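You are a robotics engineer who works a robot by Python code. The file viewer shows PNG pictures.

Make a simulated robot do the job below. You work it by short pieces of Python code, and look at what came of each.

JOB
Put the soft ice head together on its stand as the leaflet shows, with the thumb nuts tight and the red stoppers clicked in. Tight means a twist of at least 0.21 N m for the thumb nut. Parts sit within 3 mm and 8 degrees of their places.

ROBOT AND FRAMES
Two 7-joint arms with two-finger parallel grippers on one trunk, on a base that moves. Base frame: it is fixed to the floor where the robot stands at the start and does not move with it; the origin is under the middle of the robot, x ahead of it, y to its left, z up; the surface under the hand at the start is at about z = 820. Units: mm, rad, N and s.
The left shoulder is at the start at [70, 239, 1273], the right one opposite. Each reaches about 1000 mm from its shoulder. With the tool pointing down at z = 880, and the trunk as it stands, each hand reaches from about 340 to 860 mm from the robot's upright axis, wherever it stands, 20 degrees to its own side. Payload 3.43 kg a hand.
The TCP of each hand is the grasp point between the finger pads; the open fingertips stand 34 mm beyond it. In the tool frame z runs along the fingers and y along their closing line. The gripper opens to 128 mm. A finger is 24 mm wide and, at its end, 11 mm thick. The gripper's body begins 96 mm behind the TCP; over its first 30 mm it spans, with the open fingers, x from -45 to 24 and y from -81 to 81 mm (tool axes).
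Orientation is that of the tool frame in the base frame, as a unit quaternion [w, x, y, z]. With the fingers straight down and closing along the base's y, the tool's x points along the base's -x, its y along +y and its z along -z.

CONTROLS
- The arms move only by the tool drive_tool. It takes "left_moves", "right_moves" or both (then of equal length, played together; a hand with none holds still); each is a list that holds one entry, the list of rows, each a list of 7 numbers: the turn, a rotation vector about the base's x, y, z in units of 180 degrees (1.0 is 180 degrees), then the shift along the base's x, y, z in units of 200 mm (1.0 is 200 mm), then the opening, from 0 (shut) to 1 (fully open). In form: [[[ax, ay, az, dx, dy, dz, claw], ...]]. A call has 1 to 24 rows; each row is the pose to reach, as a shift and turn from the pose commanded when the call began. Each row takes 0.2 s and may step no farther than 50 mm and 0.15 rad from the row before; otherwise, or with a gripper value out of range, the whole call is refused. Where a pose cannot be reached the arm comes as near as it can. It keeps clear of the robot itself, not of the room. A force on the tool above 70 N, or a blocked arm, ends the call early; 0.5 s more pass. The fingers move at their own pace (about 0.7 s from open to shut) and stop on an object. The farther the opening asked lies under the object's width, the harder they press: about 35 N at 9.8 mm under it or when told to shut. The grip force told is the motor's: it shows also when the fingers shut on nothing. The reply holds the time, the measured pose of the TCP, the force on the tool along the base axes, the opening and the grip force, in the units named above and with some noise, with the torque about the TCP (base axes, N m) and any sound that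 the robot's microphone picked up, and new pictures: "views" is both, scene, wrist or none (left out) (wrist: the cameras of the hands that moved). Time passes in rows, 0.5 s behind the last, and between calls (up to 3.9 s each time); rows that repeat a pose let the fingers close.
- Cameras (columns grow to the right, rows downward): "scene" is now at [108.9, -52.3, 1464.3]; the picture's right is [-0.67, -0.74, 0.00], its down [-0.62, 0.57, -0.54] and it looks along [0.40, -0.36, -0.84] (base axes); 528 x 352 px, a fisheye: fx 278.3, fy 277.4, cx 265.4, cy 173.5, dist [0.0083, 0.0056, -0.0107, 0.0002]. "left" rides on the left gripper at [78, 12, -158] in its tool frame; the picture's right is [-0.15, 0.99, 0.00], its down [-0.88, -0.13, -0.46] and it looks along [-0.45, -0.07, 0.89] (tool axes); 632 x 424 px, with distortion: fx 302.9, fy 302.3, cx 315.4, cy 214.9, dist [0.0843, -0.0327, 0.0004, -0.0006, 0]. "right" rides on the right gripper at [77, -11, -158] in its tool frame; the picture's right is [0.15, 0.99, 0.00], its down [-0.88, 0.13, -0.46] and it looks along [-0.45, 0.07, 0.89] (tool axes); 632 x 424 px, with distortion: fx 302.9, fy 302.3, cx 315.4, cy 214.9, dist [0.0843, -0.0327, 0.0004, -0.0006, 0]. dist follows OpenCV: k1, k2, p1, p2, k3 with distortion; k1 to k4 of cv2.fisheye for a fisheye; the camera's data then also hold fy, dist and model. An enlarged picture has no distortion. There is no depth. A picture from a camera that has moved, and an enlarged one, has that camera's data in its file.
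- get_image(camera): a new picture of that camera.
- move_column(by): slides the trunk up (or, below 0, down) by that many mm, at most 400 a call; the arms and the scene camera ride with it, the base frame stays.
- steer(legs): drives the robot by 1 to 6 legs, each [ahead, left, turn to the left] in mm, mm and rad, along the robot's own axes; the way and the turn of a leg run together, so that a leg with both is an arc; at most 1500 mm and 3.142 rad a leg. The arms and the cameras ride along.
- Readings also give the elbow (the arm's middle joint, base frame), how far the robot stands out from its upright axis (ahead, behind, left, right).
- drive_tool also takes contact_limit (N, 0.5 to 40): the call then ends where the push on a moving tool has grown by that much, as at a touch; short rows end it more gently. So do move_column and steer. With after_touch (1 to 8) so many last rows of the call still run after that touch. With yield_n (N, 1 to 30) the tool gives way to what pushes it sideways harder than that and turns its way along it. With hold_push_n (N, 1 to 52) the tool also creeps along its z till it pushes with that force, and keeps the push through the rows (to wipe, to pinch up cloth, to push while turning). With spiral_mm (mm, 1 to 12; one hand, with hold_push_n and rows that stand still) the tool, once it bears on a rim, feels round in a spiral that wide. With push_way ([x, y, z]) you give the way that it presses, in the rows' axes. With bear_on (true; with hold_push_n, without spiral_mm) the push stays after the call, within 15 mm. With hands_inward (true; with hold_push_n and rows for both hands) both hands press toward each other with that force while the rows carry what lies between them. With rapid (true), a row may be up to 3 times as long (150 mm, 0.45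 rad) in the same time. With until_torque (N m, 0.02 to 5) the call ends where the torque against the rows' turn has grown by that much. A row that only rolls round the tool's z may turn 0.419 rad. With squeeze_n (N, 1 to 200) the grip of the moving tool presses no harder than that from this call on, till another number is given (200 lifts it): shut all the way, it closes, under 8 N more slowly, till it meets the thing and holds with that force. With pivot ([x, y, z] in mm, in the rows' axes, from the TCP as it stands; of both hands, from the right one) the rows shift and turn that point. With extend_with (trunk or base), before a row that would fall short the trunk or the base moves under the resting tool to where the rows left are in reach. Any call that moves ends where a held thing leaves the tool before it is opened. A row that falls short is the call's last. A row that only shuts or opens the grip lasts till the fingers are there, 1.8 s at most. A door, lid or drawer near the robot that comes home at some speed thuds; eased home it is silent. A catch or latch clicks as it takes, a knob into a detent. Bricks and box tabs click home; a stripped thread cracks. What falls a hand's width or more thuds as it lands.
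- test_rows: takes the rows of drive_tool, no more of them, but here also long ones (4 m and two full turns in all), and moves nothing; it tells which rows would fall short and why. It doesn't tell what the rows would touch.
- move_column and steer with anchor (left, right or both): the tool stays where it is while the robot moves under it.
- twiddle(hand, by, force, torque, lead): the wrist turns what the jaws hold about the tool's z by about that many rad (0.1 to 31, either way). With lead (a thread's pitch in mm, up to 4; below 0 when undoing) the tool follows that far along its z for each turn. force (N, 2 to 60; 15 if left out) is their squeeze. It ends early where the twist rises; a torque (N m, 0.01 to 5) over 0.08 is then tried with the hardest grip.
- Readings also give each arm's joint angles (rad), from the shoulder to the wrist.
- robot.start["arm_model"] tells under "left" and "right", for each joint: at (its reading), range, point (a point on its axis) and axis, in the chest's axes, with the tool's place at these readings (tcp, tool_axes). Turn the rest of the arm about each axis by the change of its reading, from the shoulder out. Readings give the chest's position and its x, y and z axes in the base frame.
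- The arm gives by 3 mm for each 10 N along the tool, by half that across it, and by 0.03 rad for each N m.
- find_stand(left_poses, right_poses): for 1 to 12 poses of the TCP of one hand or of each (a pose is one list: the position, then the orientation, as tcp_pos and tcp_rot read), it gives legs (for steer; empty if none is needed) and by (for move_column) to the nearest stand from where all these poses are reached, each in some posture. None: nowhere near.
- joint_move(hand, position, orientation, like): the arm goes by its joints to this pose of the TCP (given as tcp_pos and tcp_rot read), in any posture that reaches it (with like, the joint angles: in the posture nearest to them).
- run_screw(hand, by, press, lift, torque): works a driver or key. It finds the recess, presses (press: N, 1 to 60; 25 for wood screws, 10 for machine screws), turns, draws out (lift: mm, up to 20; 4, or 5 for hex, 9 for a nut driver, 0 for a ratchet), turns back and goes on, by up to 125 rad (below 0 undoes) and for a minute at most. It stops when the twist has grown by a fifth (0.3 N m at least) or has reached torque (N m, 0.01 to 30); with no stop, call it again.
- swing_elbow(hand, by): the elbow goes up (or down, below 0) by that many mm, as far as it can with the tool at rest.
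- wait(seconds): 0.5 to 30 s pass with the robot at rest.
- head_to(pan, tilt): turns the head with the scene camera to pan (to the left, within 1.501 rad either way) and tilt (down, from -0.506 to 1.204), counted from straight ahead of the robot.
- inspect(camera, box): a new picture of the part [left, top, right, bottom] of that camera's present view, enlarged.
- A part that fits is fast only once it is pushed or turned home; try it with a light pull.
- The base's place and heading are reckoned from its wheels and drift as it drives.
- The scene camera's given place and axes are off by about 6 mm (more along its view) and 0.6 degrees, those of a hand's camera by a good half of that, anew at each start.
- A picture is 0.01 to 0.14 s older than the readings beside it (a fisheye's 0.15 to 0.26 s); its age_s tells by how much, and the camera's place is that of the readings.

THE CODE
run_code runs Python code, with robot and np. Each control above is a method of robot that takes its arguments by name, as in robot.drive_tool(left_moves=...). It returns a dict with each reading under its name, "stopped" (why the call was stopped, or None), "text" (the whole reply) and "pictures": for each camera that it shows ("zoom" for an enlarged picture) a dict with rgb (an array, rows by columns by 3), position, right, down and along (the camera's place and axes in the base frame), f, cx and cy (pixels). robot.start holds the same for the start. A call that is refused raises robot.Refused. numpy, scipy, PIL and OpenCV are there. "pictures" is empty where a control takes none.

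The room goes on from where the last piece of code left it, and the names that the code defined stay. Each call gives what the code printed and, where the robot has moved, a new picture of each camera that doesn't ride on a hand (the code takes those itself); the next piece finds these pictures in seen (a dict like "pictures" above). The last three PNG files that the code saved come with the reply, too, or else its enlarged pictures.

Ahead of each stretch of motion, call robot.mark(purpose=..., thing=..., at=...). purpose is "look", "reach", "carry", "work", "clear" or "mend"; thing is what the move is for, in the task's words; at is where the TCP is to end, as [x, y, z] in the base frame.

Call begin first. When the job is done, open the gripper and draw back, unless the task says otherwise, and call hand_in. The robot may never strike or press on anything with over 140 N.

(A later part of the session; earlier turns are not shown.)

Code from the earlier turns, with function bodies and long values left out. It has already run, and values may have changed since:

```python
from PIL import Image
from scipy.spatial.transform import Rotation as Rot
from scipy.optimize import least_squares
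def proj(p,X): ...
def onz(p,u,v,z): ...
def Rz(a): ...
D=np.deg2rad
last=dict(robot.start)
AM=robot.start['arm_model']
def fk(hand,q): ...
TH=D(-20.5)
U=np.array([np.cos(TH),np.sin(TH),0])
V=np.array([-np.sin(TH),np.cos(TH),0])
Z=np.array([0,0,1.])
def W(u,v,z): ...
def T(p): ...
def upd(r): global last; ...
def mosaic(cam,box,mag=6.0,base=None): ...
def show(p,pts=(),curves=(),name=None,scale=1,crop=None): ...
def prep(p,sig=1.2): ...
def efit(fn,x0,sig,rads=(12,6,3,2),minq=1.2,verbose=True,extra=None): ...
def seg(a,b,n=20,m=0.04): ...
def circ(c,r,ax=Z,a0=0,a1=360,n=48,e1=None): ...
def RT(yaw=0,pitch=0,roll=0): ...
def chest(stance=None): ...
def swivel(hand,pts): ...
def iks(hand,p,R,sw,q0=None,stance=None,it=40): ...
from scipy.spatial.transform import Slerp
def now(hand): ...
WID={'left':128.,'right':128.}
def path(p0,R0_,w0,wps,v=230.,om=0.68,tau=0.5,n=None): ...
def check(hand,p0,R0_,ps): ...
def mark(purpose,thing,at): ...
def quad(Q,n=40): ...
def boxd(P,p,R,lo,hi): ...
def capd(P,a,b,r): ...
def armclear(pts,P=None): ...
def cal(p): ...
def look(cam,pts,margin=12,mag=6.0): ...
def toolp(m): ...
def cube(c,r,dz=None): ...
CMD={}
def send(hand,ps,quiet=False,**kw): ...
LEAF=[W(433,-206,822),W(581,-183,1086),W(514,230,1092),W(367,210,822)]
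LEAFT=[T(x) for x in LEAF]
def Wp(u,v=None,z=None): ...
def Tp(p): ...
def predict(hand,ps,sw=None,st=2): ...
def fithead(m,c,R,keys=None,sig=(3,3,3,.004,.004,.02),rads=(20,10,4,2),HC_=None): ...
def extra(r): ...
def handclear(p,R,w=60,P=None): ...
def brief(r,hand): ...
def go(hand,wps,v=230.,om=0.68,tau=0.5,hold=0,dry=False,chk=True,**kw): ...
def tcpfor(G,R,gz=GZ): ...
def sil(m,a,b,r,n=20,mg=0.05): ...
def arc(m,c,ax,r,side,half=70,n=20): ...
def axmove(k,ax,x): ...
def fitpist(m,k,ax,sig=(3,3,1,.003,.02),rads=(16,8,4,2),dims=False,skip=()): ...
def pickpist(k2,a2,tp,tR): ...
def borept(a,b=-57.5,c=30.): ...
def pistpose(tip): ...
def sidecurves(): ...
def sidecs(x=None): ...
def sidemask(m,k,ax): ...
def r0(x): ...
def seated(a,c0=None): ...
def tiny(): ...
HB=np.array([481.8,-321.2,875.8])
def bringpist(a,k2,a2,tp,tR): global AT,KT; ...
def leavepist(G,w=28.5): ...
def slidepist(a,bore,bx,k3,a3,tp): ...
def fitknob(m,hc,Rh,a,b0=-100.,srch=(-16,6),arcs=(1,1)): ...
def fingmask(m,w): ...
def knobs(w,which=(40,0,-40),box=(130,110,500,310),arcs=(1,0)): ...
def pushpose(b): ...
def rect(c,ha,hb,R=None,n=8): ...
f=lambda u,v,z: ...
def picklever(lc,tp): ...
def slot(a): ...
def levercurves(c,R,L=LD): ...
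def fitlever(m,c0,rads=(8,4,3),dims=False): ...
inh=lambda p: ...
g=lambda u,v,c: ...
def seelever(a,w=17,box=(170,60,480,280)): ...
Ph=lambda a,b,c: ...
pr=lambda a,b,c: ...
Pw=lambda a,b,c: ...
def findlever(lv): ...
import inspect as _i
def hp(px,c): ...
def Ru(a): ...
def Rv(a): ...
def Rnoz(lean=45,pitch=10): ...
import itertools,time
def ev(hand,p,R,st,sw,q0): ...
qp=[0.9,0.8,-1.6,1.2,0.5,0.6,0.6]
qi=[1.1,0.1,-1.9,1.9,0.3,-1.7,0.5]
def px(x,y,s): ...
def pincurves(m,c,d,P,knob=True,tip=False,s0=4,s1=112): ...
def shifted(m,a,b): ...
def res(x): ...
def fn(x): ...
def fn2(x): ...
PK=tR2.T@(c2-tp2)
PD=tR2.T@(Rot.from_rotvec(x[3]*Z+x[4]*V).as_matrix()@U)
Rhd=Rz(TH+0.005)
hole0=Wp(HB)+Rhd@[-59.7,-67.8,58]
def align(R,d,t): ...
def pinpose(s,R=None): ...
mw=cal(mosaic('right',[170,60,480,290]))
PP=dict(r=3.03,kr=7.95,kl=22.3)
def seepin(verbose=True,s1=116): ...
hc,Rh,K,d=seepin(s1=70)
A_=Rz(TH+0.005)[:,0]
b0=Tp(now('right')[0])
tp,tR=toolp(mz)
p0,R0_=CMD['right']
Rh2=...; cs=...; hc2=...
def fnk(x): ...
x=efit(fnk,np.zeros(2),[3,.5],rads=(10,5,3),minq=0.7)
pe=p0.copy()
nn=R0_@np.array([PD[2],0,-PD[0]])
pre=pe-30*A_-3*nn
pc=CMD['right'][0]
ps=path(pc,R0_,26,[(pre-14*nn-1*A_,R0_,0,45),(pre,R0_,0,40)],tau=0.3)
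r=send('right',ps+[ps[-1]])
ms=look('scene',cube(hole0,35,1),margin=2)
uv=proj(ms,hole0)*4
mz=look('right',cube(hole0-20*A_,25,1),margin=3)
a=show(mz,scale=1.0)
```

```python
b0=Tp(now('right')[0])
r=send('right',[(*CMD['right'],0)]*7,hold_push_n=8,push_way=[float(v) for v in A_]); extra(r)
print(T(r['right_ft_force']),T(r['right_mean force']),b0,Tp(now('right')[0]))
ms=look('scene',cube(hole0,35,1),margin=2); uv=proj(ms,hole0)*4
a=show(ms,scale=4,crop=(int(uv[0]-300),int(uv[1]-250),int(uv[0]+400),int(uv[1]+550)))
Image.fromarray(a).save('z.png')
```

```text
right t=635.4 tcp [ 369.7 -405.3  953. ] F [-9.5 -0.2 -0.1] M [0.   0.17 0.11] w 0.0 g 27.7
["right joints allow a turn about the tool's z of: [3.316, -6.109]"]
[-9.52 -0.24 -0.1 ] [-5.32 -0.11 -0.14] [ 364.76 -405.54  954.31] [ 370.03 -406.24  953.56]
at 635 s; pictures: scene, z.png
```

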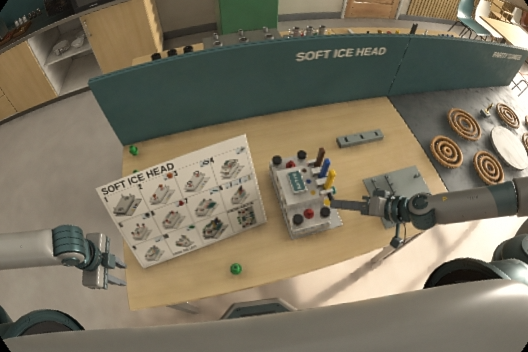

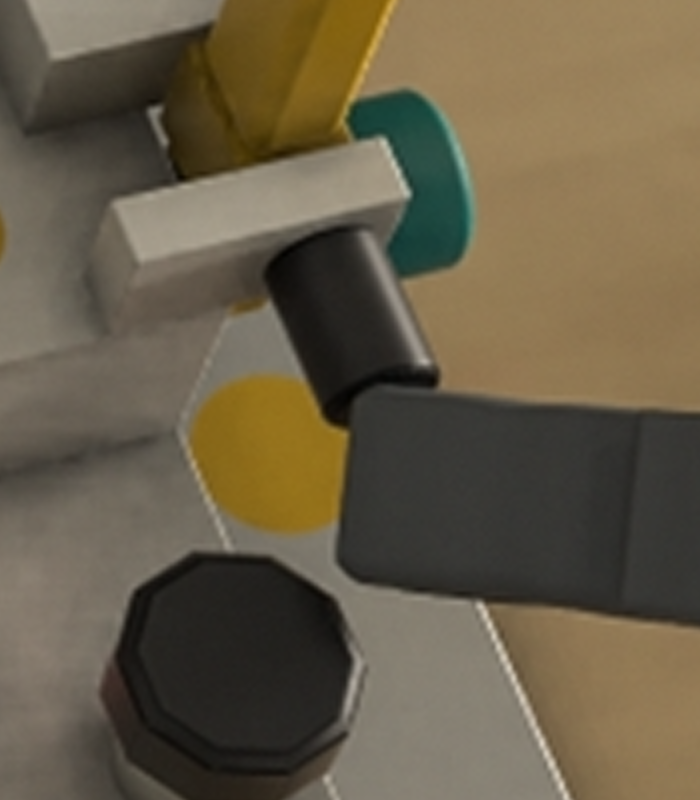

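```python
p0,R0_=CMD['right']
park=Wp(205,-560,1085)
mark('clear','pin',park)
r=go('right',[(p0-10*A_-12*R0_[:,2],R0_,0,80),(p0-25*A_-60*R0_[:,2],R0_,20),(park,R0_,40)])
ims=[]
for P_ in (Wp(299,-82,842),Wp(817,210,842)):
    m=look('scene',cube(P_,32,1),margin=2); uv=proj(m,P_); s=8 if P_[0]>600 else 4
    ims.append(show(m,scale=s,crop=(int(uv[0]*s-300),int(uv[1]*s-300),int(uv[0]*s+300),int(uv[1]*s+300)))); 
    if P_[0]<600: mn0=m
    else: mn2=m
Image.fromarray(np.clip(255*(np.hstack(ims)/255.)**0.7,0,255).astype(np.uint8)).save('m.png')
a=show(mw,scale=2.5,crop=(3100,600,4000,1750)); Image.fromarray(np.clip(255*(a[::-1,::-1]/255.)**0.7,0,255).astype(np.uint8)).save('z.png')
```

```text
right t=643.1 tcp [ 206.6 -560.1 1087.1] F [-0.5  0.2 -0.3] M [-0.   -0.05  0.01] w 40.3 g 0.0
   at [ 205.5 -559.8 1086. ] off [0.5 0.2 1. ] rot mrad [-2.8  4.3 -0.2] q [-1.17  0.83  0.77  2.19 -1.24  0.86  2.88]
at 643 s; pictures: scene, m.png, z.png
```

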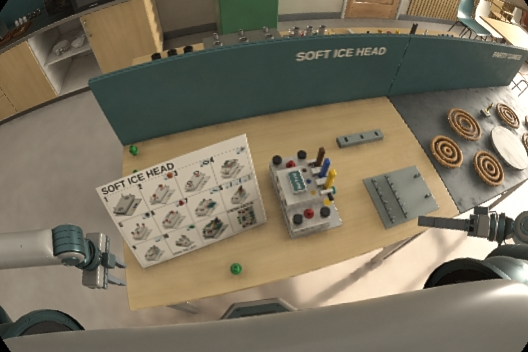

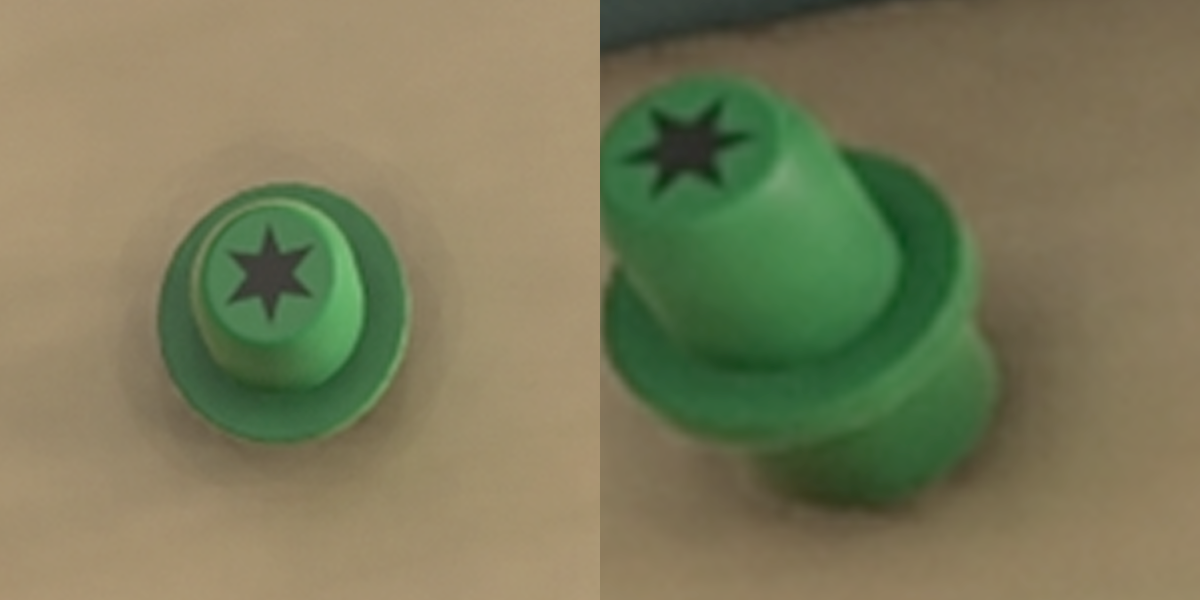

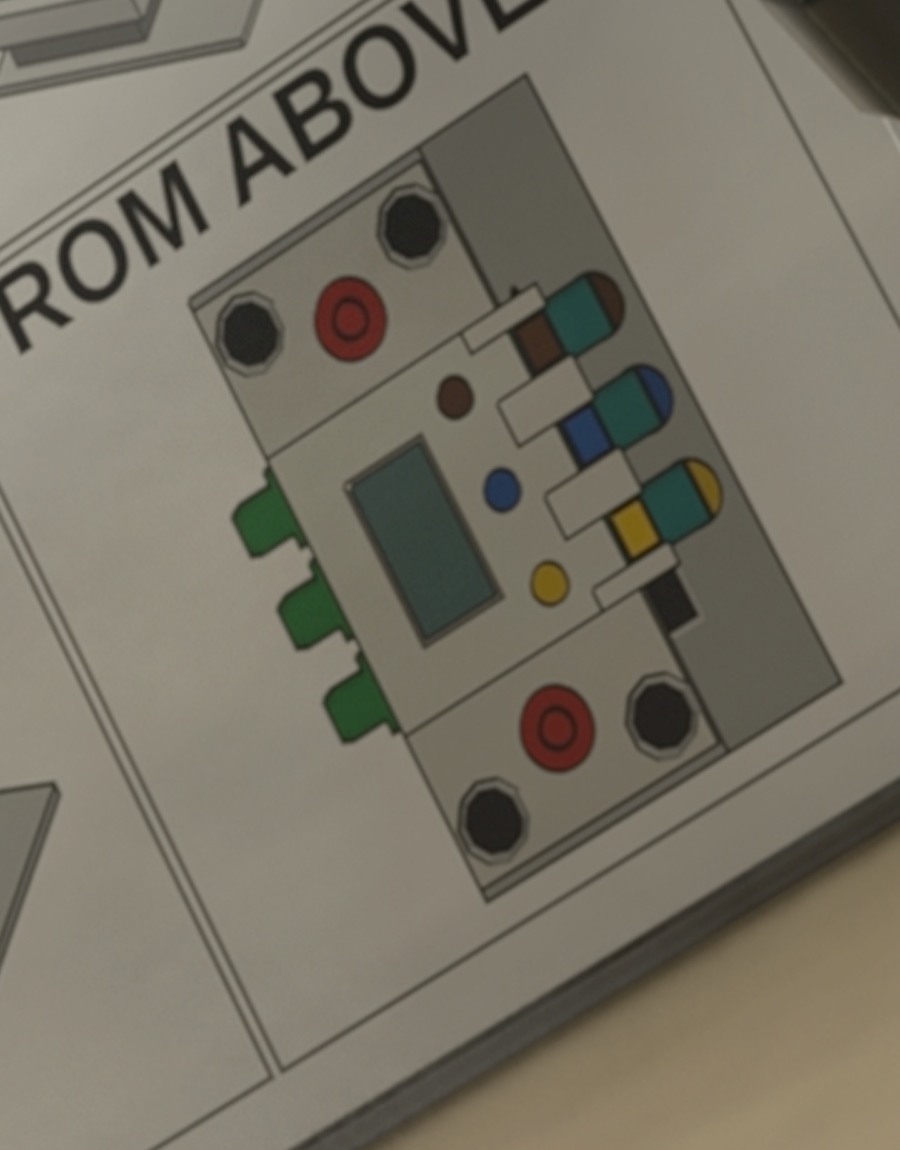

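```python
ND=dict(rb=12.,hb=17.,rf=16.5,hf=21.,rt=11.,hc=35.,r2=8.7,ht=43.)
def nozcurves(m,c,d,N=None,parts='bftc'):
    """c: middle of the base's end, d: toward the tip"""
    N=N or ND; o=[]; e=np.array(m['position'])-c; up=e@d>N['hf']
    P=lambda h: c+d*h
    if 'b' in parts: o+=[arc(m,P(0.5),d,N['rb']-.2,1,55,16)]
    if 'f' in parts: o+=[arc(m,P(N['hb']+.3),d,N['rf']-.1,1,75,22),circ(P(N['hf']-.2),N['rf']-.2,d,a0=95,a1=125,n=6,e1=e),circ(P(N['hf']-.2),N['rf']-.2,d,a0=-125,a1=-95,n=6,e1=e)]
    if 't' in parts: o+=sil(m,P(N['hf']+1),P(N['hc']),N['rt'],10)+[arc(m,P(N['hf']),d,N['rt'],1,60,12)]
    if 'c' in parts: o+=[circ(P(N['ht']),N['r2'],d,n=36)]
    return o
prep(mn0); prep(mn2); ks=list(ND)
def fn(x):
    N={k:ND[k]+x[4+i] for i,k in enumerate(ks)}
    return [(mn0,k) for k in nozcurves(mn0,Wp(299+x[0],-82+x[1],820),Z,N,'ftc')]+[(mn2,k) for k in nozcurves(mn2,Wp(817+x[2],210+x[3],820),Z,N)]
X0=onz(mn0,*px(*(np.array([270,274])+proj(mn0,Wp(299,-82,842))*4-300),4),863); X2=onz(mn2,*px(*(np.array([88,148])+proj(mn2,Wp(817,210,842))*8-300),8),863); print(Tp(X0),Tp(X2))
x0=np.r_[Tp(X0)[:2]-[299,-82],Tp(X2)[:2]-[817,210],np.zeros(8)]
x=efit(fn,x0,[2,2,4,4,.7,3,1,3,1,0,1,4],rads=(6,4,2),minq=0.5); print(x,efit.per,{k:round(ND[k]+x[4+i],1) for i,k in enumerate(ks)})
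ims=[]
for m,P_,s in ((mn0,Wp(299,-82,842),4),(mn2,Wp(817,210,846),8)):
    uv=proj(m,P_); ims.append(show(m,curves=[k[1] for k in fn(x) if k[0] is m],scale=s,crop=(int(uv[0]*s-350),int(uv[1]*s-300),int(uv[0]*s+350),int(uv[1]*s+300))))
Image.fromarray(np.clip(255*(np.hstack(ims)/255.)**0.7,0,255).astype(np.uint8)).save('m.png')
```

```text
[298.52 -79.4  863.  ] [822.7  221.43 863.  ]
edges 137 of 220 median px 0.13
[ 0.2   2.96  5.73 11.84  0.05  0.74  0.32  0.93  0.13  0.    0.06 -0.32] [(12, 22), (4, 6), (4, 6), (8, 10), (10, 10), (4, 12), (25, 36), (5, 16), (9, 22), (5, 6), (6, 6), (5, 10), (10, 10), (8, 12), (22, 36)] {'rb': np.float64(12.0), 'hb': np.float64(17.7), 'rf': np.float64(16.8), 'hf': np.float64(21.9), 'rt': np.float64(11.1), 'hc': np.float64(35.0), 'r2': np.float64(8.8), 'ht': np.float64(42.7)}
at 643 s; pictures: m.png
```

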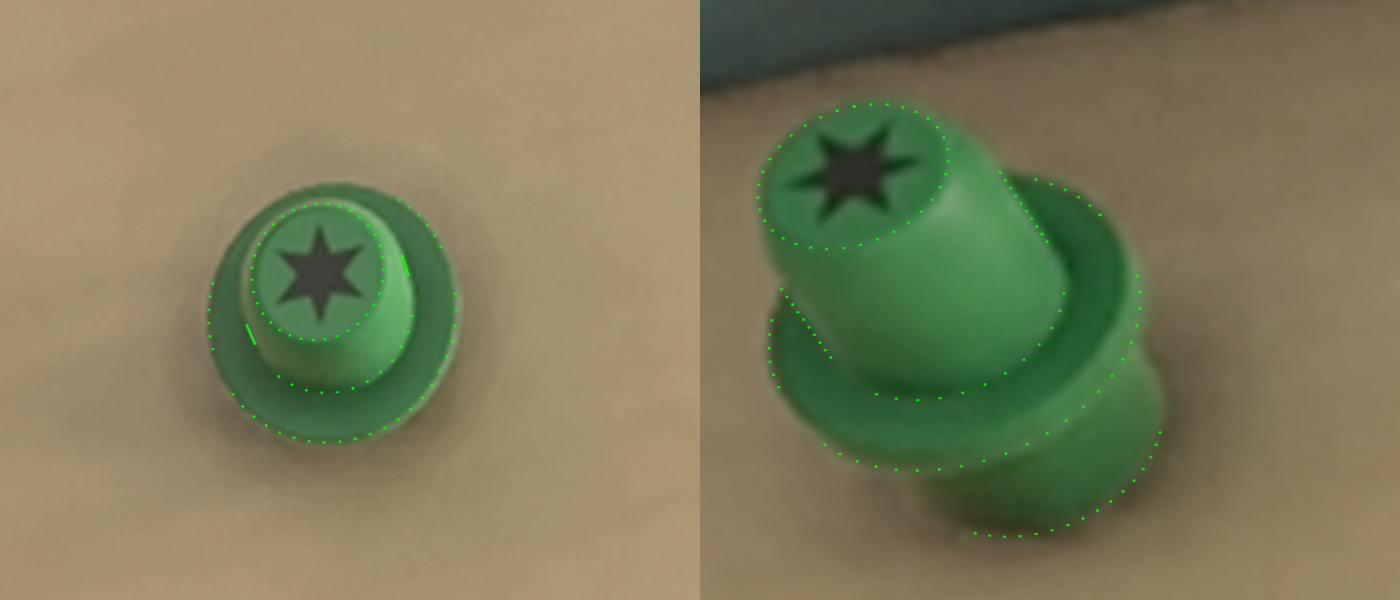

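```python
ND=dict(rb=12.,hb=18.,rf=16.9,hf=22.,rt=11.05,hc=36.,r2=8.8,ht=43.)
ml=look('scene',[Wp(x_) for x_ in LEAFT]+[Wp(HB)+W(60,0,60)],margin=6); prep(ml); prep(mw)
hc2,Rh2,cs=fithead(ml,Wp(HB),Rhd,keys=['dot0','dot1','dot2','lab-1','lab1','labf','labb'],sig=(3,3,0.3,.001,.001,.004),rads=(14,6,3))
print(LEAFT, ml['rgb'].shape)
cs=[seg(LEAF[i],LEAF[(i+1)%4],40,0) for i in range(4)]
show(ml,curves=cs,name='m.png',scale=0.9)
show(mw,curves=cs,name='z.png',scale=0.6)
```

```text
edges 34 of 136 median px 0.06
head [ 481.51 -324.47  875.8 ] yaw 0.30 tilt mrad [ 0.04 -0.03] sd [0.25 0.17 0.3  1.   0.99 3.53]
[array([ 433., -206.,  822.]), array([ 581., -183., 1086.]), array([ 514.,  230., 1092.]), array([367., 210., 822.])] (1023, 1360, 3)
at 643 s; pictures: m.png, z.png
```

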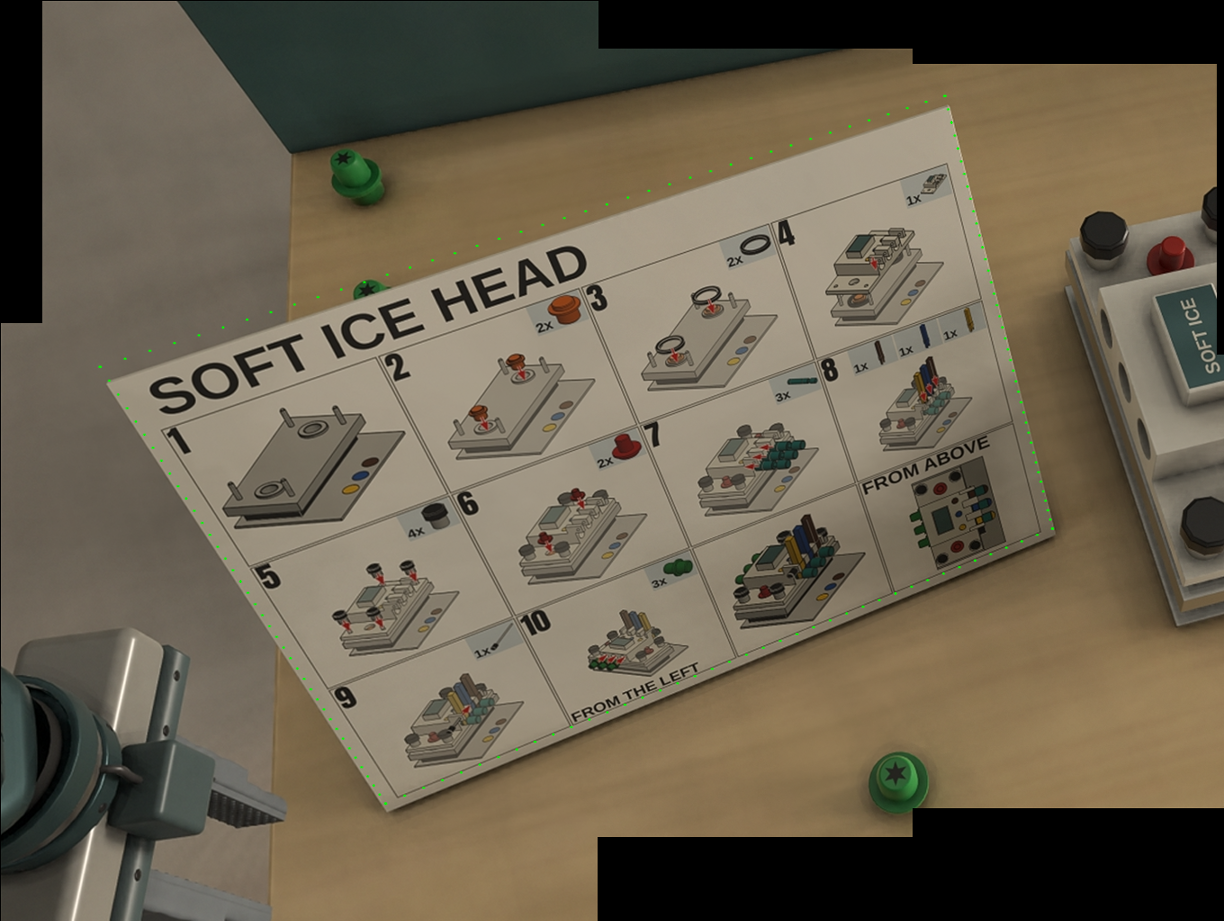

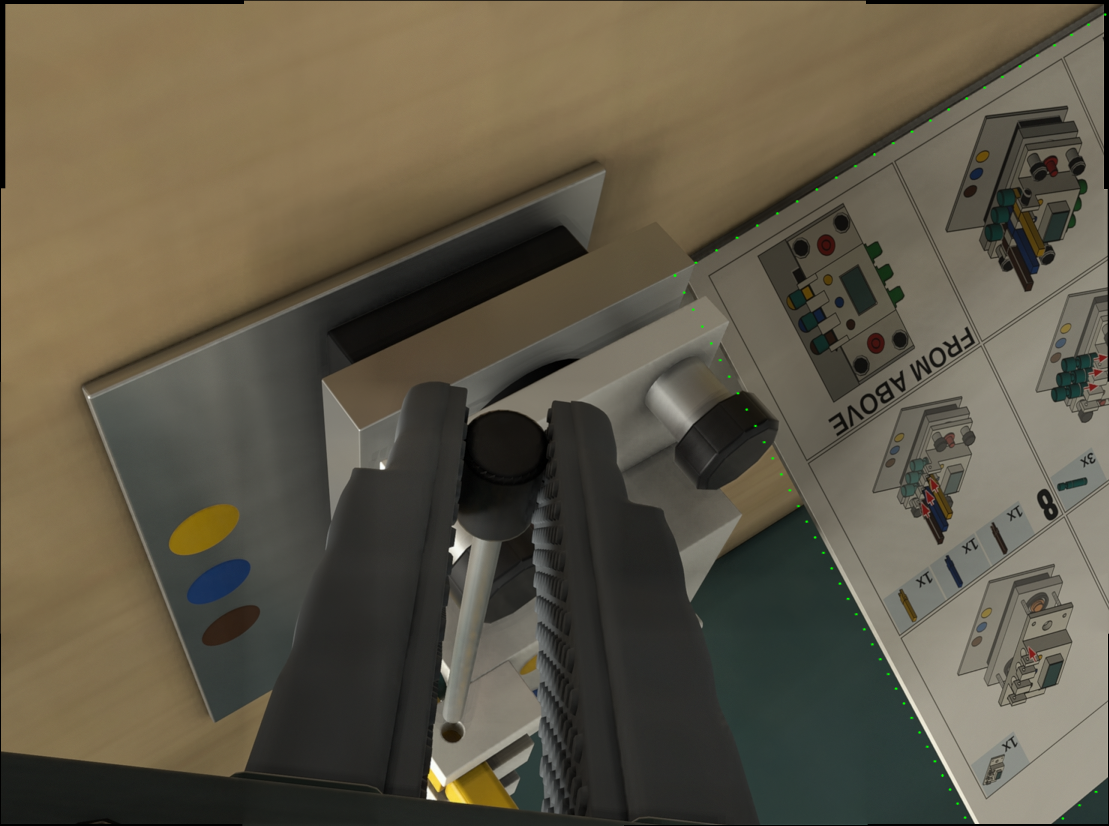

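```python
from scipy.interpolate import CubicSpline, PchipInterpolator
x_,y_,h_=last['robot x, y, heading']; ST=(*T([x_,y_,0])[:2],h_-TH); print(ST,last['trunk travel left (down, up)'],chest()[0],chest((*ST,180))[0])
GN=24.; HG=37.3
NZ={1:Wp(706,207,820),2:Wp(822,220,820),0:Wp(299,-80,820)}
Rp1=RT(-50,80); Ri=Rz(0.005)@Rnoz(45,10)
def holept(a,out=0): return Wp(HB)+Rhd@[a,59.7+out,29.8]
def inspose(a,out,R=Ri): return tcpfor(holept(a,out+HG),R,GN)   # out: base end from the face
def fkw(hand,q,st):
    c,Rc=chest(st); p,R,pts,_=fk(hand,q); return c+Rc@p,Rc@R,pts@Rc.T+c
def jpath(hand,qs,st,n=40,w=22,pr=True):
    qs=np.array(qs); s=np.r_[0,np.cumsum(np.linalg.norm(np.diff(qs,axis=0),axis=1))]; f=CubicSpline(s,qs,bc_type='natural'); out=[]; worst={}; rng=np.array(AM[hand]['range']); mm=(9,0)
    for t in np.linspace(0,s[-1],n):
        q=f(t); p,R,pts=fkw(hand,q,st); out.append((p,R,q,pts))
        for k,v in {**armclear(pts),**handclear(p,R,w)}.items(): worst[k]=min(worst.get(k,1e9),int(v))
        m=np.minimum(q-rng[:,0],rng[:,1]-q); mm=min(mm,(round(float(m.min()),2),int(m.argmin()+1)))
    if pr:
        print(worst,mm)
        for p,R,q,pts in out[::max(1,n//10)]+[out[-1]]: print('  ',Tp(p).round(),T(R[:,2]).round(2),'elb',Tp(pts[3]).round(),q.round(2),int(min(handclear(p,R,w).values())),int(min(armclear(pts).values())))
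    return out
st=(*ST,180); qnow=np.array(last['left_joint angles'])
hov1=tcpfor(NZ[1]+HG*Z,Rp1,GN+55)
qA=iks('left',hov1+110*Z,Rp1,D(105),qp,st)[0]; print(qA)
o=jpath('left',[qnow,qA],st)
qB=iks('left',inspose(40,4)-70*Ri[:,2],Ri,D(105),qi,st)[0]; print(qB)
o=jpath('left',[qA,qB],st)
tiny()
```

```text
(np.float64(-10.00574790443001), np.float64(-85.5994451434879), np.float64(-0.11385511168912515)) [-935.0, 5.0] [ -36.21  -81.64 1451.3 ] [ -36.21  -81.64 1449.3 ]
[ 0.69  1.06 -1.5   1.18  0.55  0.8   0.56]
{'upper': 316, 'fore': 49, 'fing': 0, 'body': 0, 'cam': 57, 'wrist': -1} (0.21, 4)
   [326. 238. 935.] [ 0.01 -0.   -1.  ] elb [ 254.  521. 1343.] [ 0.93  1.25 -1.86  2.3   0.74 -1.1  -0.28] 48 144
   [372. 223. 915.] [ 0.09 -0.12 -0.99] elb [ 258.  517. 1336.] [ 0.91  1.23 -1.83  2.19  0.72 -0.91 -0.19] 0 111
   [420. 212. 902.] [ 0.18 -0.23 -0.95] elb [ 261.  513. 1329.] [ 0.88  1.21 -1.79  2.07  0.7  -0.71 -0.11] 0 83
   [466. 206. 896.] [ 0.28 -0.33 -0.9 ] elb [ 265.  509. 1321.] [ 0.86  1.19 -1.75  1.96  0.68 -0.52 -0.02] 0 61
   [511. 204. 896.] [ 0.37 -0.42 -0.82] elb [ 268.  505. 1314.] [ 0.83  1.17 -1.71  1.84  0.66 -0.32  0.07] -1 50
   [552. 206. 902.] [ 0.46 -0.5  -0.73] elb [ 270.  501. 1306.] [ 0.81  1.15 -1.68  1.73  0.64 -0.13  0.15] 0 51
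   [587. 212. 913.] [ 0.53 -0.57 -0.63] elb [ 272.  496. 1298.] [ 0.79  1.13 -1.64  1.61  0.62  0.07  0.24] 2 64
   [616. 223. 928.] [ 0.58 -0.63 -0.51] elb [ 274.  492. 1290.] [ 0.76  1.11 -1.6   1.5   0.61  0.26  0.33] 27 85
   [637. 236. 946.] [ 0.62 -0.68 -0.39] elb [ 275.  487. 1282.] [ 0.74  1.09 -1.57  1.38  0.59  0.46  0.41] 51 111
   [651. 253. 966.] [ 0.63 -0.73 -0.26] elb [ 276.  483. 1274.] [ 0.71  1.07 -1.53  1.27  0.57  0.65  0.5 ] 72 138
   [656. 267. 981.] [ 0.63 -0.75 -0.17] elb [ 277.  479. 1268.] [ 0.69  1.06 -1.5   1.18  0.55  0.8   0.56] 85 159
[ 1.12  0.08 -2.1   1.96  0.19 -1.65  0.65]
{'upper': 78, 'fore': -59, 'fing': 0, 'body': 0, 'cam': 0, 'wrist': -54} (0.36, 6)
   [656. 267. 981.] [ 0.63 -0.75 -0.17] elb [ 277.  479. 1268.] [ 0.69  1.06 -1.5   1.18  0.55  0.8   0.56] 85 159
   [654. 178. 930.] [ 0.57 -0.76 -0.32] elb [ 303.  450. 1248.] [ 0.74  0.96 -1.56  1.26  0.51  0.55  0.57] 47 78
   [639.  94. 891.] [ 0.49 -0.74 -0.46] elb [ 329.  418. 1232.] [ 0.78  0.86 -1.62  1.34  0.48  0.3   0.58] 12 2
   [616.  19. 865.] [ 0.42 -0.7  -0.58] elb [ 354.  383. 1221.] [ 0.82  0.76 -1.68  1.42  0.44  0.05  0.59] -15 -59
   [588. -44. 851.] [ 0.36 -0.63 -0.68] elb [ 378.  346. 1214.] [ 0.87  0.66 -1.75  1.5   0.4  -0.2   0.6 ] -44 -58
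   [559. -95. 848.] [ 0.34 -0.54 -0.77] elb [ 400.  307. 1211.] [ 0.91  0.56 -1.81  1.58  0.37 -0.45  0.61] -54 -31
   [ 531. -134.  856.] [ 0.36 -0.45 -0.82] elb [ 419.  266. 1213.] [ 0.96  0.46 -1.87  1.66  0.33 -0.71  0.62] -29 14
   [ 507. -163.  874.] [ 0.41 -0.35 -0.84] elb [ 435.  224. 1218.] [ 1.    0.36 -1.93  1.74  0.29 -0.96  0.63] 0 64
   [ 487. -184.  901.] [ 0.5  -0.27 -0.82] elb [ 448.  181. 1226.] [ 1.04  0.26 -1.99  1.82  0.26 -1.21  0.64] 0 83
   [ 468. -198.  938.] [ 0.61 -0.2  -0.77] elb [ 457.  138. 1238.] [ 1.09  0.16 -2.05  1.9   0.22 -1.46  0.65] 0 93
   [ 456. -204.  971.] [ 0.7  -0.17 -0.7 ] elb [ 461.  106. 1248.] [ 1.12  0.08 -2.1   1.96  0.19 -1.65  0.65] 11 103
at 643 s; pictures: none.png
```

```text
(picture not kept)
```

```python
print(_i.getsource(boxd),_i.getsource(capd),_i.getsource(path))
LPs=quad(LEAF,26)
def optpath(hand,q0,q1,st,init=None,N=14,cl=45,zmin=925,w=30,sw0=105,endcl=(45,45)):
    rng=np.array(AM[hand]['range']); qs0=np.array([q0]+(init or [])+[q1]); s=np.linspace(0,1,len(qs0)); Q0=np.array([[np.interp(t,s,qs0[:,j]) for j in range(7)] for t in np.linspace(0,1,N+2)])
    wj=np.array([1.5,1.5,1.2,1.2,.7,.8,.5]); need=np.minimum(cl,np.minimum(endcl[0]+np.arange(N+2)*18,endcl[1]+np.arange(N+2)[::-1]*18))
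    def knot(q,i):
        p,R,pts=fkw(hand,q,st); hcl=handclear(p,R,w,LPs); a=armclear(pts,LPs); m=np.minimum(q-rng[:,0],rng[:,1]-q)
        c=[max(0,need[i]-v)/12 for v in hcl.values()]+[max(0,75-v)/20 for v in a.values()]+list(np.maximum(0,0.28-m)*8)+[max(0,zmin-p[2])/15,(swivel(hand,fk(hand,q)[2])-D(sw0))*0.5]
        return np.array(c),p
    def rs(x):
        Q=np.vstack([q0,x.reshape(N,7),q1]); o=[(np.diff(Q,axis=0)*wj).ravel()*1.5,(np.diff(Q,2,axis=0)*wj).ravel()*5]
        return np.concatenate(o+[knot(Q[i],i)[0] for i in range(1,N+1)])
    nk=len(knot(Q0[1],1)[0]); S=np.zeros(((N+1)*7+N*7+N*nk,N*7),bool)
    for i in range(N):
        for j in range(7):
            for r_ in(i,i+1): S[r_*7+j,i*7+j]=1
            for r_ in(i-1,i,i+1):
                if 0<=r_<N: S[(N+1)*7+r_*7+j,i*7+j]=1
        S[(2*N+1)*7+i*nk:(2*N+1)*7+(i+1)*nk,i*7:i*7+7]=1
    s_=least_squares(rs,Q0[1:-1].ravel(),jac_sparsity=S,max_nfev=60,diff_step=1e-4)
    return np.vstack([q0,s_.x.reshape(N,7),q1])
def frame(t,xr):
    t=W(*t); t/=np.linalg.norm(t); x=W(*xr); x=x-t*(x@t); x/=np.linalg.norm(x); return np.stack([x,np.cross(t,x),t],1)
def ikq(P_,t,xr,q0,sw=105): return iks('left',Wp(*P_),frame(t,xr),D(sw),q0,st)[0]
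t0=time.time()
v1=ikq((400,350,960),(0.25,-0.35,-0.9),(0.2,-0.9,0.4) if False else (-0.1,0.9,-0.3),qnow)
print(T(RT(-90)[:,0]),T(Rp1[:,0]),v1)
Q1=optpath('left',qnow,qA,st,init=[(qnow*2+qA)/3+[0,.25,0,0,0,0,0],(qnow+2*qA)/3+[0,.25,0,0,0,0,0]]); o1=jpath('left',Q1,st); print(time.time()-t0)
tiny()
```

```text
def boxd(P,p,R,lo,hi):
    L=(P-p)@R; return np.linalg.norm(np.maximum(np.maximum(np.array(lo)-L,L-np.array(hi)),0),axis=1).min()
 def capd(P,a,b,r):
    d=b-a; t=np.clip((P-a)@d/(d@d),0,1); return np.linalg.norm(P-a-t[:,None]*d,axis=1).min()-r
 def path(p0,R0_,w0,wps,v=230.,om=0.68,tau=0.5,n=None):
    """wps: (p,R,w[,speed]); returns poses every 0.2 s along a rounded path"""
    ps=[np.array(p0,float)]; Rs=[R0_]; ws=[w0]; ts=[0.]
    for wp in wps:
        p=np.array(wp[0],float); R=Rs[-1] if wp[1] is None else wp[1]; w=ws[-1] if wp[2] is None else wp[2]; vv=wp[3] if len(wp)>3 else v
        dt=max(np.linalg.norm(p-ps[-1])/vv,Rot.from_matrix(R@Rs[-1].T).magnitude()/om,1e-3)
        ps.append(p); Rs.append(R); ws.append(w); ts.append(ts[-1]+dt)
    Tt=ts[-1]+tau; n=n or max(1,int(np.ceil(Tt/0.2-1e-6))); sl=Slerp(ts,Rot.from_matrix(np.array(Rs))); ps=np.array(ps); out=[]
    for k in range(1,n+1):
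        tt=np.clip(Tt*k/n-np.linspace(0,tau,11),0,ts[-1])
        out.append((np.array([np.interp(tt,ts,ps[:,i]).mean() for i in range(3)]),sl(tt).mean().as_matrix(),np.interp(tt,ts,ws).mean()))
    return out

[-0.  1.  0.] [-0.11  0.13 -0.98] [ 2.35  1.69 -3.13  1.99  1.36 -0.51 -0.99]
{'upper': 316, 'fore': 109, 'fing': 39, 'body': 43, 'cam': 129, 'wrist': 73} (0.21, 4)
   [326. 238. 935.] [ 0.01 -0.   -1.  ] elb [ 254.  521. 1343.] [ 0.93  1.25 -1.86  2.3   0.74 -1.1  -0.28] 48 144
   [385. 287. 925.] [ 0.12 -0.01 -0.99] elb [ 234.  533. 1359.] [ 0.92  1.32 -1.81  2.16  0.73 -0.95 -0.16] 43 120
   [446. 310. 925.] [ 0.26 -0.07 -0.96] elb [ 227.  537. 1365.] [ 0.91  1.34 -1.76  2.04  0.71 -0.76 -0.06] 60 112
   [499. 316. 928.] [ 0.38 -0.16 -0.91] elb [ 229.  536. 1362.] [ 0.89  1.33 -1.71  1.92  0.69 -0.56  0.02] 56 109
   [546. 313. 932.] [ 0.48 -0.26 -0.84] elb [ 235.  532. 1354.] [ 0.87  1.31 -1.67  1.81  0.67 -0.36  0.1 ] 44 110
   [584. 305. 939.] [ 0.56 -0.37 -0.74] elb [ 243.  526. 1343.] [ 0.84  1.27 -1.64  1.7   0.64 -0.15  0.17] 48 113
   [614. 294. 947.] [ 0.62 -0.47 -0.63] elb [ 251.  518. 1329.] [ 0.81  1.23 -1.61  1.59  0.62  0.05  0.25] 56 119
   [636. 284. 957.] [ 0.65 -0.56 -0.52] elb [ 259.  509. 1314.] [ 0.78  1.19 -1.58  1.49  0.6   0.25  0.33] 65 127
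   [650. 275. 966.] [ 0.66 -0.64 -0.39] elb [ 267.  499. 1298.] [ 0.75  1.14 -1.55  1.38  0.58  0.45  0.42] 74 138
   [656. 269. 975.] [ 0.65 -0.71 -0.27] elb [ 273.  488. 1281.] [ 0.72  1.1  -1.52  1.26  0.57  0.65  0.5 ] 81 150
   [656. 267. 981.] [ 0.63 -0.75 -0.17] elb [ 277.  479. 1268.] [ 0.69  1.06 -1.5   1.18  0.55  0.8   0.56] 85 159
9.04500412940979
at 643 s; pictures: none.png
```

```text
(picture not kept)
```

```python
Rp1=RT(130,-80); print(T(Rp1[:,2]),T(Rp1[:,0]))
qp2=[0.69,1.06,-1.5,1.18,0.55,0.8,-2.58]
hov1=tcpfor(NZ[1]+HG*Z,Rp1,GN+55)
for sw in (60,85,105,125): print(sw,iks('left',hov1+110*Z,Rp1,D(sw),qp2,st)[0],iks('left',tcpfor(NZ[1]+HG*Z,Rp1,GN)+110*Z,Rp1,D(sw),qp2,st)[0])
qA=iks('left',hov1+110*Z,Rp1,D(105),qp2,st)[0]
Q1=optpath('left',qnow,qA,st,init=[(qnow*2+qA)/3+[0,.25,0,0,0,0,0],(qnow+2*qA)/3+[0,.25,0,0,0,0,0]],cl=55); o1=jpath('left',Q1,st,w=40)
tiny()
```

```text
[ 0.63 -0.75 -0.17] [ 0.11 -0.13  0.98]
60 [ 0.17  0.83 -0.38  1.18 -0.55  0.8  -1.91] [ 0.3   0.78 -0.52  1.11 -0.52  0.75 -1.94]
85 [ 0.38  1.   -0.93  1.18  0.06  0.74 -2.28] [ 0.52  0.92 -1.07  1.11  0.12  0.7  -2.32]
105 [ 0.69  1.06 -1.5   1.18  0.55  0.8  -2.58] [ 0.78  0.96 -1.6   1.11  0.62  0.77 -2.6 ]
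125 [ 1.02  1.02 -2.09  1.18  0.96  0.95 -2.78] [ 1.05  0.91 -2.12  1.12  1.03  0.92 -2.79]
{'upper': 316, 'fore': 129, 'fing': 39, 'body': 54, 'cam': 115, 'wrist': 96} (0.21, 4)
   [326. 238. 935.] [ 0.01 -0.   -1.  ] elb [ 254.  521. 1343.] [ 0.93  1.25 -1.86  2.3   0.74 -1.1  -0.28] 40 144
   [371. 303. 925.] [ 0.09  0.01 -1.  ] elb [ 225.  538. 1365.] [ 0.92  1.34 -1.81  2.16  0.75 -0.96 -0.53] 58 130
   [422. 329. 925.] [ 0.21 -0.05 -0.98] elb [ 213.  544. 1374.] [ 0.9   1.38 -1.76  2.06  0.75 -0.77 -0.78] 54 130
   [473. 335. 928.] [ 0.34 -0.14 -0.93] elb [ 212.  544. 1373.] [ 0.88  1.38 -1.72  1.95  0.73 -0.57 -1.02] 54 132
   [521. 332. 933.] [ 0.45 -0.25 -0.86] elb [ 218.  541. 1366.] [ 0.85  1.36 -1.68  1.84  0.71 -0.36 -1.25] 54 133
   [563. 321. 941.] [ 0.55 -0.35 -0.76] elb [ 228.  535. 1354.] [ 0.83  1.32 -1.64  1.74  0.68 -0.15 -1.48] 56 133
   [599. 308. 950.] [ 0.61 -0.46 -0.65] elb [ 239.  526. 1339.] [ 0.8   1.27 -1.61  1.62  0.65  0.05 -1.71] 62 135
   [625. 295. 959.] [ 0.65 -0.55 -0.52] elb [ 250.  516. 1321.] [ 0.77  1.22 -1.58  1.51  0.62  0.25 -1.94] 72 139
   [644. 283. 968.] [ 0.66 -0.64 -0.4 ] elb [ 261.  504. 1302.] [ 0.74  1.16 -1.55  1.39  0.59  0.45 -2.17] 87 145
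   [654. 273. 976.] [ 0.65 -0.71 -0.27] elb [ 271.  490. 1282.] [ 0.71  1.1  -1.52  1.27  0.57  0.65 -2.4 ] 90 153
   [656. 267. 981.] [ 0.63 -0.75 -0.17] elb [ 277.  479. 1267.] [ 0.69  1.06 -1.5   1.18  0.55  0.8  -2.58] 92 159
at 643 s; pictures: none.png
```

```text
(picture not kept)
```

```python
qL=iks('left',tcpfor(NZ[1]+HG*Z,Rp1,GN)+110*Z,Rp1,D(105),qp2,st)[0]
pB=inspose(40,4)-75*Ri[:,2]-10*V
qB=iks('left',pB,Ri,D(105),qi,st)[0]
def ikz(P_,t,q7,q0,sw=105):
    t=W(*t); t/=np.linalg.norm(t); best=None
    for ro in range(0,360,30):
        x=np.cross(t,V+0.3*U); x/=np.linalg.norm(x); x=Rot.from_rotvec(t*D(ro)).as_matrix()@x
        q,e,m,_=iks('left',Wp(*P_),np.stack([x,np.cross(t,x),t],1),D(sw),q0,st); break
    q=q.copy(); q[6]=q7; return q
va=ikz((480,340,980),(0.3,-0.5,-0.8),-2.0,[0.9,1.3,-1.7,1.9,.7,-.4,0]); vb=ikz((330,200,960),(0.0,-0.55,-0.83),-1.2,[0.9,1.2,-1.7,2.0,.5,-.5,0]); vc=ikz((340,-50,960),(0.2,-0.55,-0.8),-0.3,[0.9,0.6,-1.9,1.9,.3,-.9,0])
print(va,vb,vc)
Q2=optpath('left',qL,qB,st,init=[va,vb,vc],N=18,cl=50,zmin=935,endcl=(50,18)); o2=jpath('left',Q2,st,n=60)
tiny()
```

```text
[ 0.32  1.47 -1.04  1.79  2.01 -0.45 -2.  ] [ 0.24  1.4  -1.11  2.16  1.42 -0.56 -1.2 ] [ 1.    0.77 -2.05  2.33  0.13 -0.87 -0.3 ]
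{'upper': 83, 'fore': 93, 'fing': 20, 'body': 57, 'cam': 51, 'wrist': 84} (0.28, 4)
   [691. 225. 971.] [ 0.63 -0.75 -0.17] elb [ 311.  450. 1256.] [ 0.78  0.96 -1.6   1.11  0.62  0.77 -2.6 ] 92 122
   [680. 281. 962.] [ 0.72 -0.57 -0.39] elb [ 281.  489. 1292.] [ 0.79  1.1  -1.58  1.34  0.8   0.41 -2.37] 97 128
   [625. 319. 947.] [ 0.65 -0.42 -0.64] elb [ 248.  520. 1329.] [ 0.79  1.24 -1.57  1.56  0.97  0.04 -2.13] 78 132
   [531. 331. 937.] [ 0.42 -0.31 -0.85] elb [ 217.  540. 1362.] [ 0.8   1.35 -1.58  1.78  1.12 -0.33 -1.86] 61 139
   [412. 314. 935.] [ 0.08 -0.23 -0.97] elb [ 201.  548. 1378.] [ 0.81  1.41 -1.61  1.99  1.2  -0.69 -1.55] 61 138
   [327. 243. 935.] [-0.18 -0.17 -0.97] elb [ 233.  532. 1349.] [ 0.83  1.3  -1.67  2.15  1.18 -0.98 -1.15] 50 110
   [332. 128. 935.] [-0.15 -0.16 -0.97] elb [ 308.  472. 1293.] [ 0.89  1.05 -1.72  2.23  1.02 -1.11 -0.74] 51 109
   [349.  13. 935.] [-0.03 -0.17 -0.98] elb [ 380.  380. 1251.] [ 0.95  0.76 -1.79  2.24  0.81 -1.21 -0.36] 55 127
   [359. -86. 935.] [ 0.15 -0.18 -0.97] elb [ 428.  272. 1230.] [ 1.01  0.48 -1.89  2.19  0.61 -1.33  0.01] 57 97
   [ 392. -165.  945.] [ 0.42 -0.19 -0.89] elb [ 452.  167. 1232.] [ 1.06  0.23 -2.    2.09  0.39 -1.5   0.37] 44 87
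   [ 452. -213.  975.] [ 0.7  -0.17 -0.7 ] elb [ 460.   96. 1250.] [ 1.12  0.06 -2.09  1.96  0.21 -1.66  0.66] 20 106
at 643 s; pictures: none.png
```

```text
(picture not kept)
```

```python
def jrows(hand,Q,st,p0,R0_,p1,R1,w0,w1,vs=44.,rs=0.135,ease=3):
    o=jpath(hand,Q,st,n=200,pr=False) if False else None
    Q=np.array(Q); s=np.r_[0,np.cumsum(np.linalg.norm(np.diff(Q,axis=0),axis=1))]; f=CubicSpline(s,Q,bc_type='natural'); tt=np.linspace(0,1,200)
    F=[fkw(hand,f(t*s[-1]),st)[:2] for t in tt]
    e0=p0-F[0][0]; e1=p1-F[-1][0]; r0=Rot.from_matrix(F[0][1].T@R0_).as_rotvec(); r1=Rot.from_matrix(F[-1][1].T@R1).as_rotvec()
    P=np.array([F[i][0]+e0*(1-t)+e1*t for i,t in enumerate(tt)]); Rs=Rot.from_matrix(np.array([F[i][1]@Rot.from_rotvec(r0*(1-t)+r1*t).as_matrix() for i,t in enumerate(tt)]))
    c=np.r_[0,np.cumsum(np.maximum(np.linalg.norm(np.diff(P,axis=0),axis=1)/vs,(Rs[1:]*Rs[:-1].inv()).magnitude()/rs))]
    ramp=[(k+1)/(ease+1) for k in range(ease)]; n=int(np.ceil(c[-1]-2*sum(ramp))); steps=np.array(ramp+[1]*n+ramp[::-1]); cc=np.cumsum(steps)/steps.sum()*c[-1]
    ts=np.clip(np.interp(cc,c,tt),0,1); sl=Slerp(tt,Rs)
    return [(np.array([np.interp(t,tt,P[:,i]) for i in range(3)]),sl(t).as_matrix(),w0+(w1-w0)*t) for t in ts]
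p0,R0_=CMD['left']
ps=jrows('left',Q1,st,p0,R0_,hov1+110*Z,Rp1,WID['left'],42,ease=2); print(len(ps)); print(check('left',p0,R0_,ps))
print(np.array([Tp(p[0]) for p in ps]).round())
for sw in(60,105,135): predict('left',ps,sw)
tiny()
```

```text
23
every row is in reach
[[331. 255. 938.]
 [344. 279. 933.]
 [373. 310. 930.]
 [405. 327. 930.]
 [433. 335. 930.]
 [459. 338. 931.]
 [482. 338. 933.]
 [504. 336. 935.]
 [525. 333. 937.]
 [544. 329. 940.]
 [562. 324. 944.]
 [578. 318. 947.]
 [593. 312. 951.]
 [606. 307. 954.]
 [617. 301. 958.]
 [628. 295. 962.]
 [636. 289. 965.]
 [643. 284. 969.]
 [649. 279. 972.]
 [653. 275. 975.]
 [655. 270. 978.]
 [656. 268. 980.]
 [656. 267. 981.]]
  predicted clear {'upper': 305, 'fore': 134, 'fing': 44, 'body': 57, 'cam': 115, 'wrist': 98} joint margin (-2.05, 7) end q [ 0.17  0.83 -0.38  1.17  2.59 -0.8  -5.05]
  predicted clear {'upper': 315, 'fore': 134, 'fing': 44, 'body': 57, 'cam': 115, 'wrist': 98} joint margin (-2.72, 7) end q [ 0.69  1.06 -1.5   1.17  3.69 -0.8  -5.72]
  predicted clear {'upper': 289, 'fore': 134, 'fing': 44, 'body': 57, 'cam': 115, 'wrist': 98} joint margin (-0.31, 3) end q [ 1.14  0.97 -2.34  1.17 -2.01 -1.04  0.3 ]
at 643 s; pictures: scene, none.png
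```

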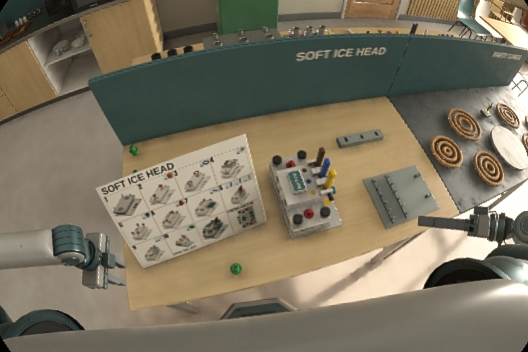

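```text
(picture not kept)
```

```python
mark('reach','green nozzle',tcpfor(NZ[1]+HG*Z,Rp1,GN))
r=send('left',ps); print(r['left_joint angles'],Tp(r['left_elbow']),Tp(now('left')[0]))
ml=cal(mosaic('left',[130,0,520,290],3.0))
show(ml,curves=nozcurves(ml,NZ[1],Z)+nozcurves(ml,NZ[2],Z),name='m.png',scale=0.9)
```

```text
left t=648.2 tcp [655.  266.9 979.8] F [0.4 0.  1.2] M [ 0.02 -0.   -0.04] w 41.6 g 0.0
[0.335, 0.962, -0.826, 1.164, -0.047, 0.745, -2.225] [ 225.49  465.51 1210.1 ] [653.58 266.34 979.06]
at 648 s; pictures: scene, m.png
```

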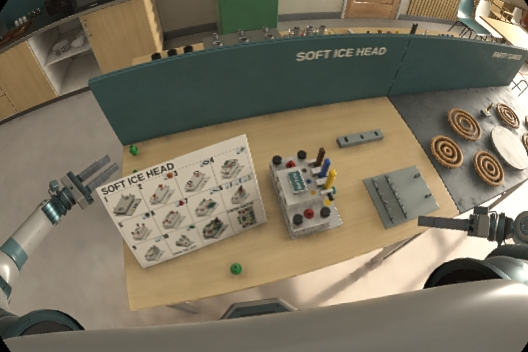

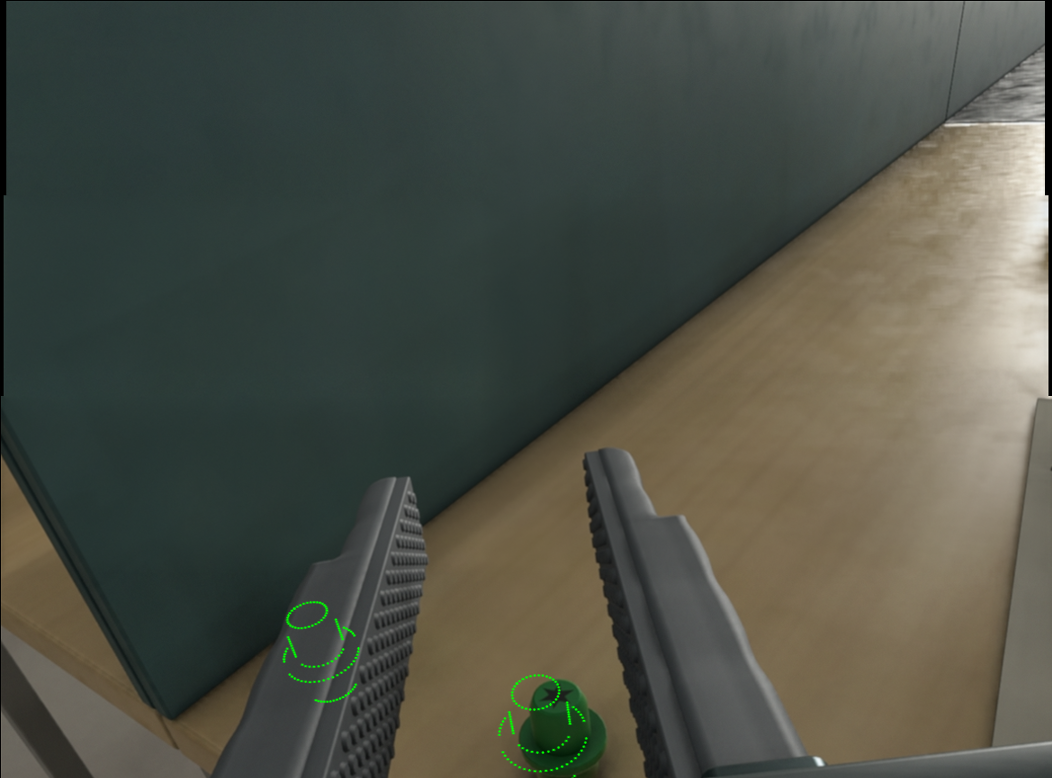

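```python
def column(by):
    r=upd(robot.move_column(by=by))
    for hnd in('left','right'): CMD[hnd]=now(hnd)
    brief(r,['left','right']); print(r['stopped'],r['trunk travel left (down, up)']); return r
ml0=ml; X=onz(ml0,*px(557,693,0.9),863); print(Tp(X)); NZ[1]=np.r_[X[:2],820]
r=column(-109)
def findnoz(c0,dims=False,extra_m=()):
    m=look('left',cube(c0+20*Z,30,2),margin=8); tp,tR=toolp(m); prep(m); m['mask']=fingmask(m,WID['left']); ks=list(ND)
    def fn(x):
        N={k:ND[k]+x[3+i] for i,k in enumerate(ks)}; c=c0+W(*x[:3])
        return [(mm,k) for mm in (m,*extra_m) for k in nozcurves(mm,c,Z,N)+sil(mm,c+1.5*Z,c+8*Z,N['rb'],6)]
    x=efit(fn,np.zeros(11),[5,5,2]+([.5,1.5,.5,1.5,0.0,0,.5,1.5] if dims else [0]*8),rads=(24,12,6,3),minq=0.6); print(x,efit.per)
    c=c0+W(*x[:3]); print('nozzle',Tp(c),'grip point in tool',tR.T@(c+HG*Z-tp),'axis in tool',tR.T@Z)
    a=show(m,curves=[k[1] for k in fn(x) if k[0] is m],scale=1.3); Image.fromarray(np.clip(255*(a/255.)**0.7,0,255).astype(np.uint8)).save('m.png')
    return c,tp,tR,x
c,tp,tR,x=findnoz(NZ[1],True)
```

```text
[698.5  203.51 863.  ]
left t=650.0 tcp [654.8 265.7 870.2] F [-0.5 -0.1  0.9] M [0.   0.   0.02] w 41.6 g 0.2
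right t=650.0 tcp [ 207.5 -559.9  978.4] F [-0.4  0.   0.3] M [-0.01  0.03 -0.01] w 40.3 g 0.0
None [-826.0, 114.0]
edges 79 of 130 median px 0.34
[-0.2   0.61 -2.33 -0.12  0.33 -0.05  0.94  0.    0.   -0.36  0.77] [(7, 16), (16, 22), (5, 6), (6, 6), (3, 10), (3, 10), (10, 12), (24, 36), (1, 6), (4, 6)]
nozzle [698.3  204.12 817.67] grip point in tool [-1.51  5.41 77.45] axis in tool [ 0.99  0.   -0.17]
at 650 s; pictures: scene, m.png
```

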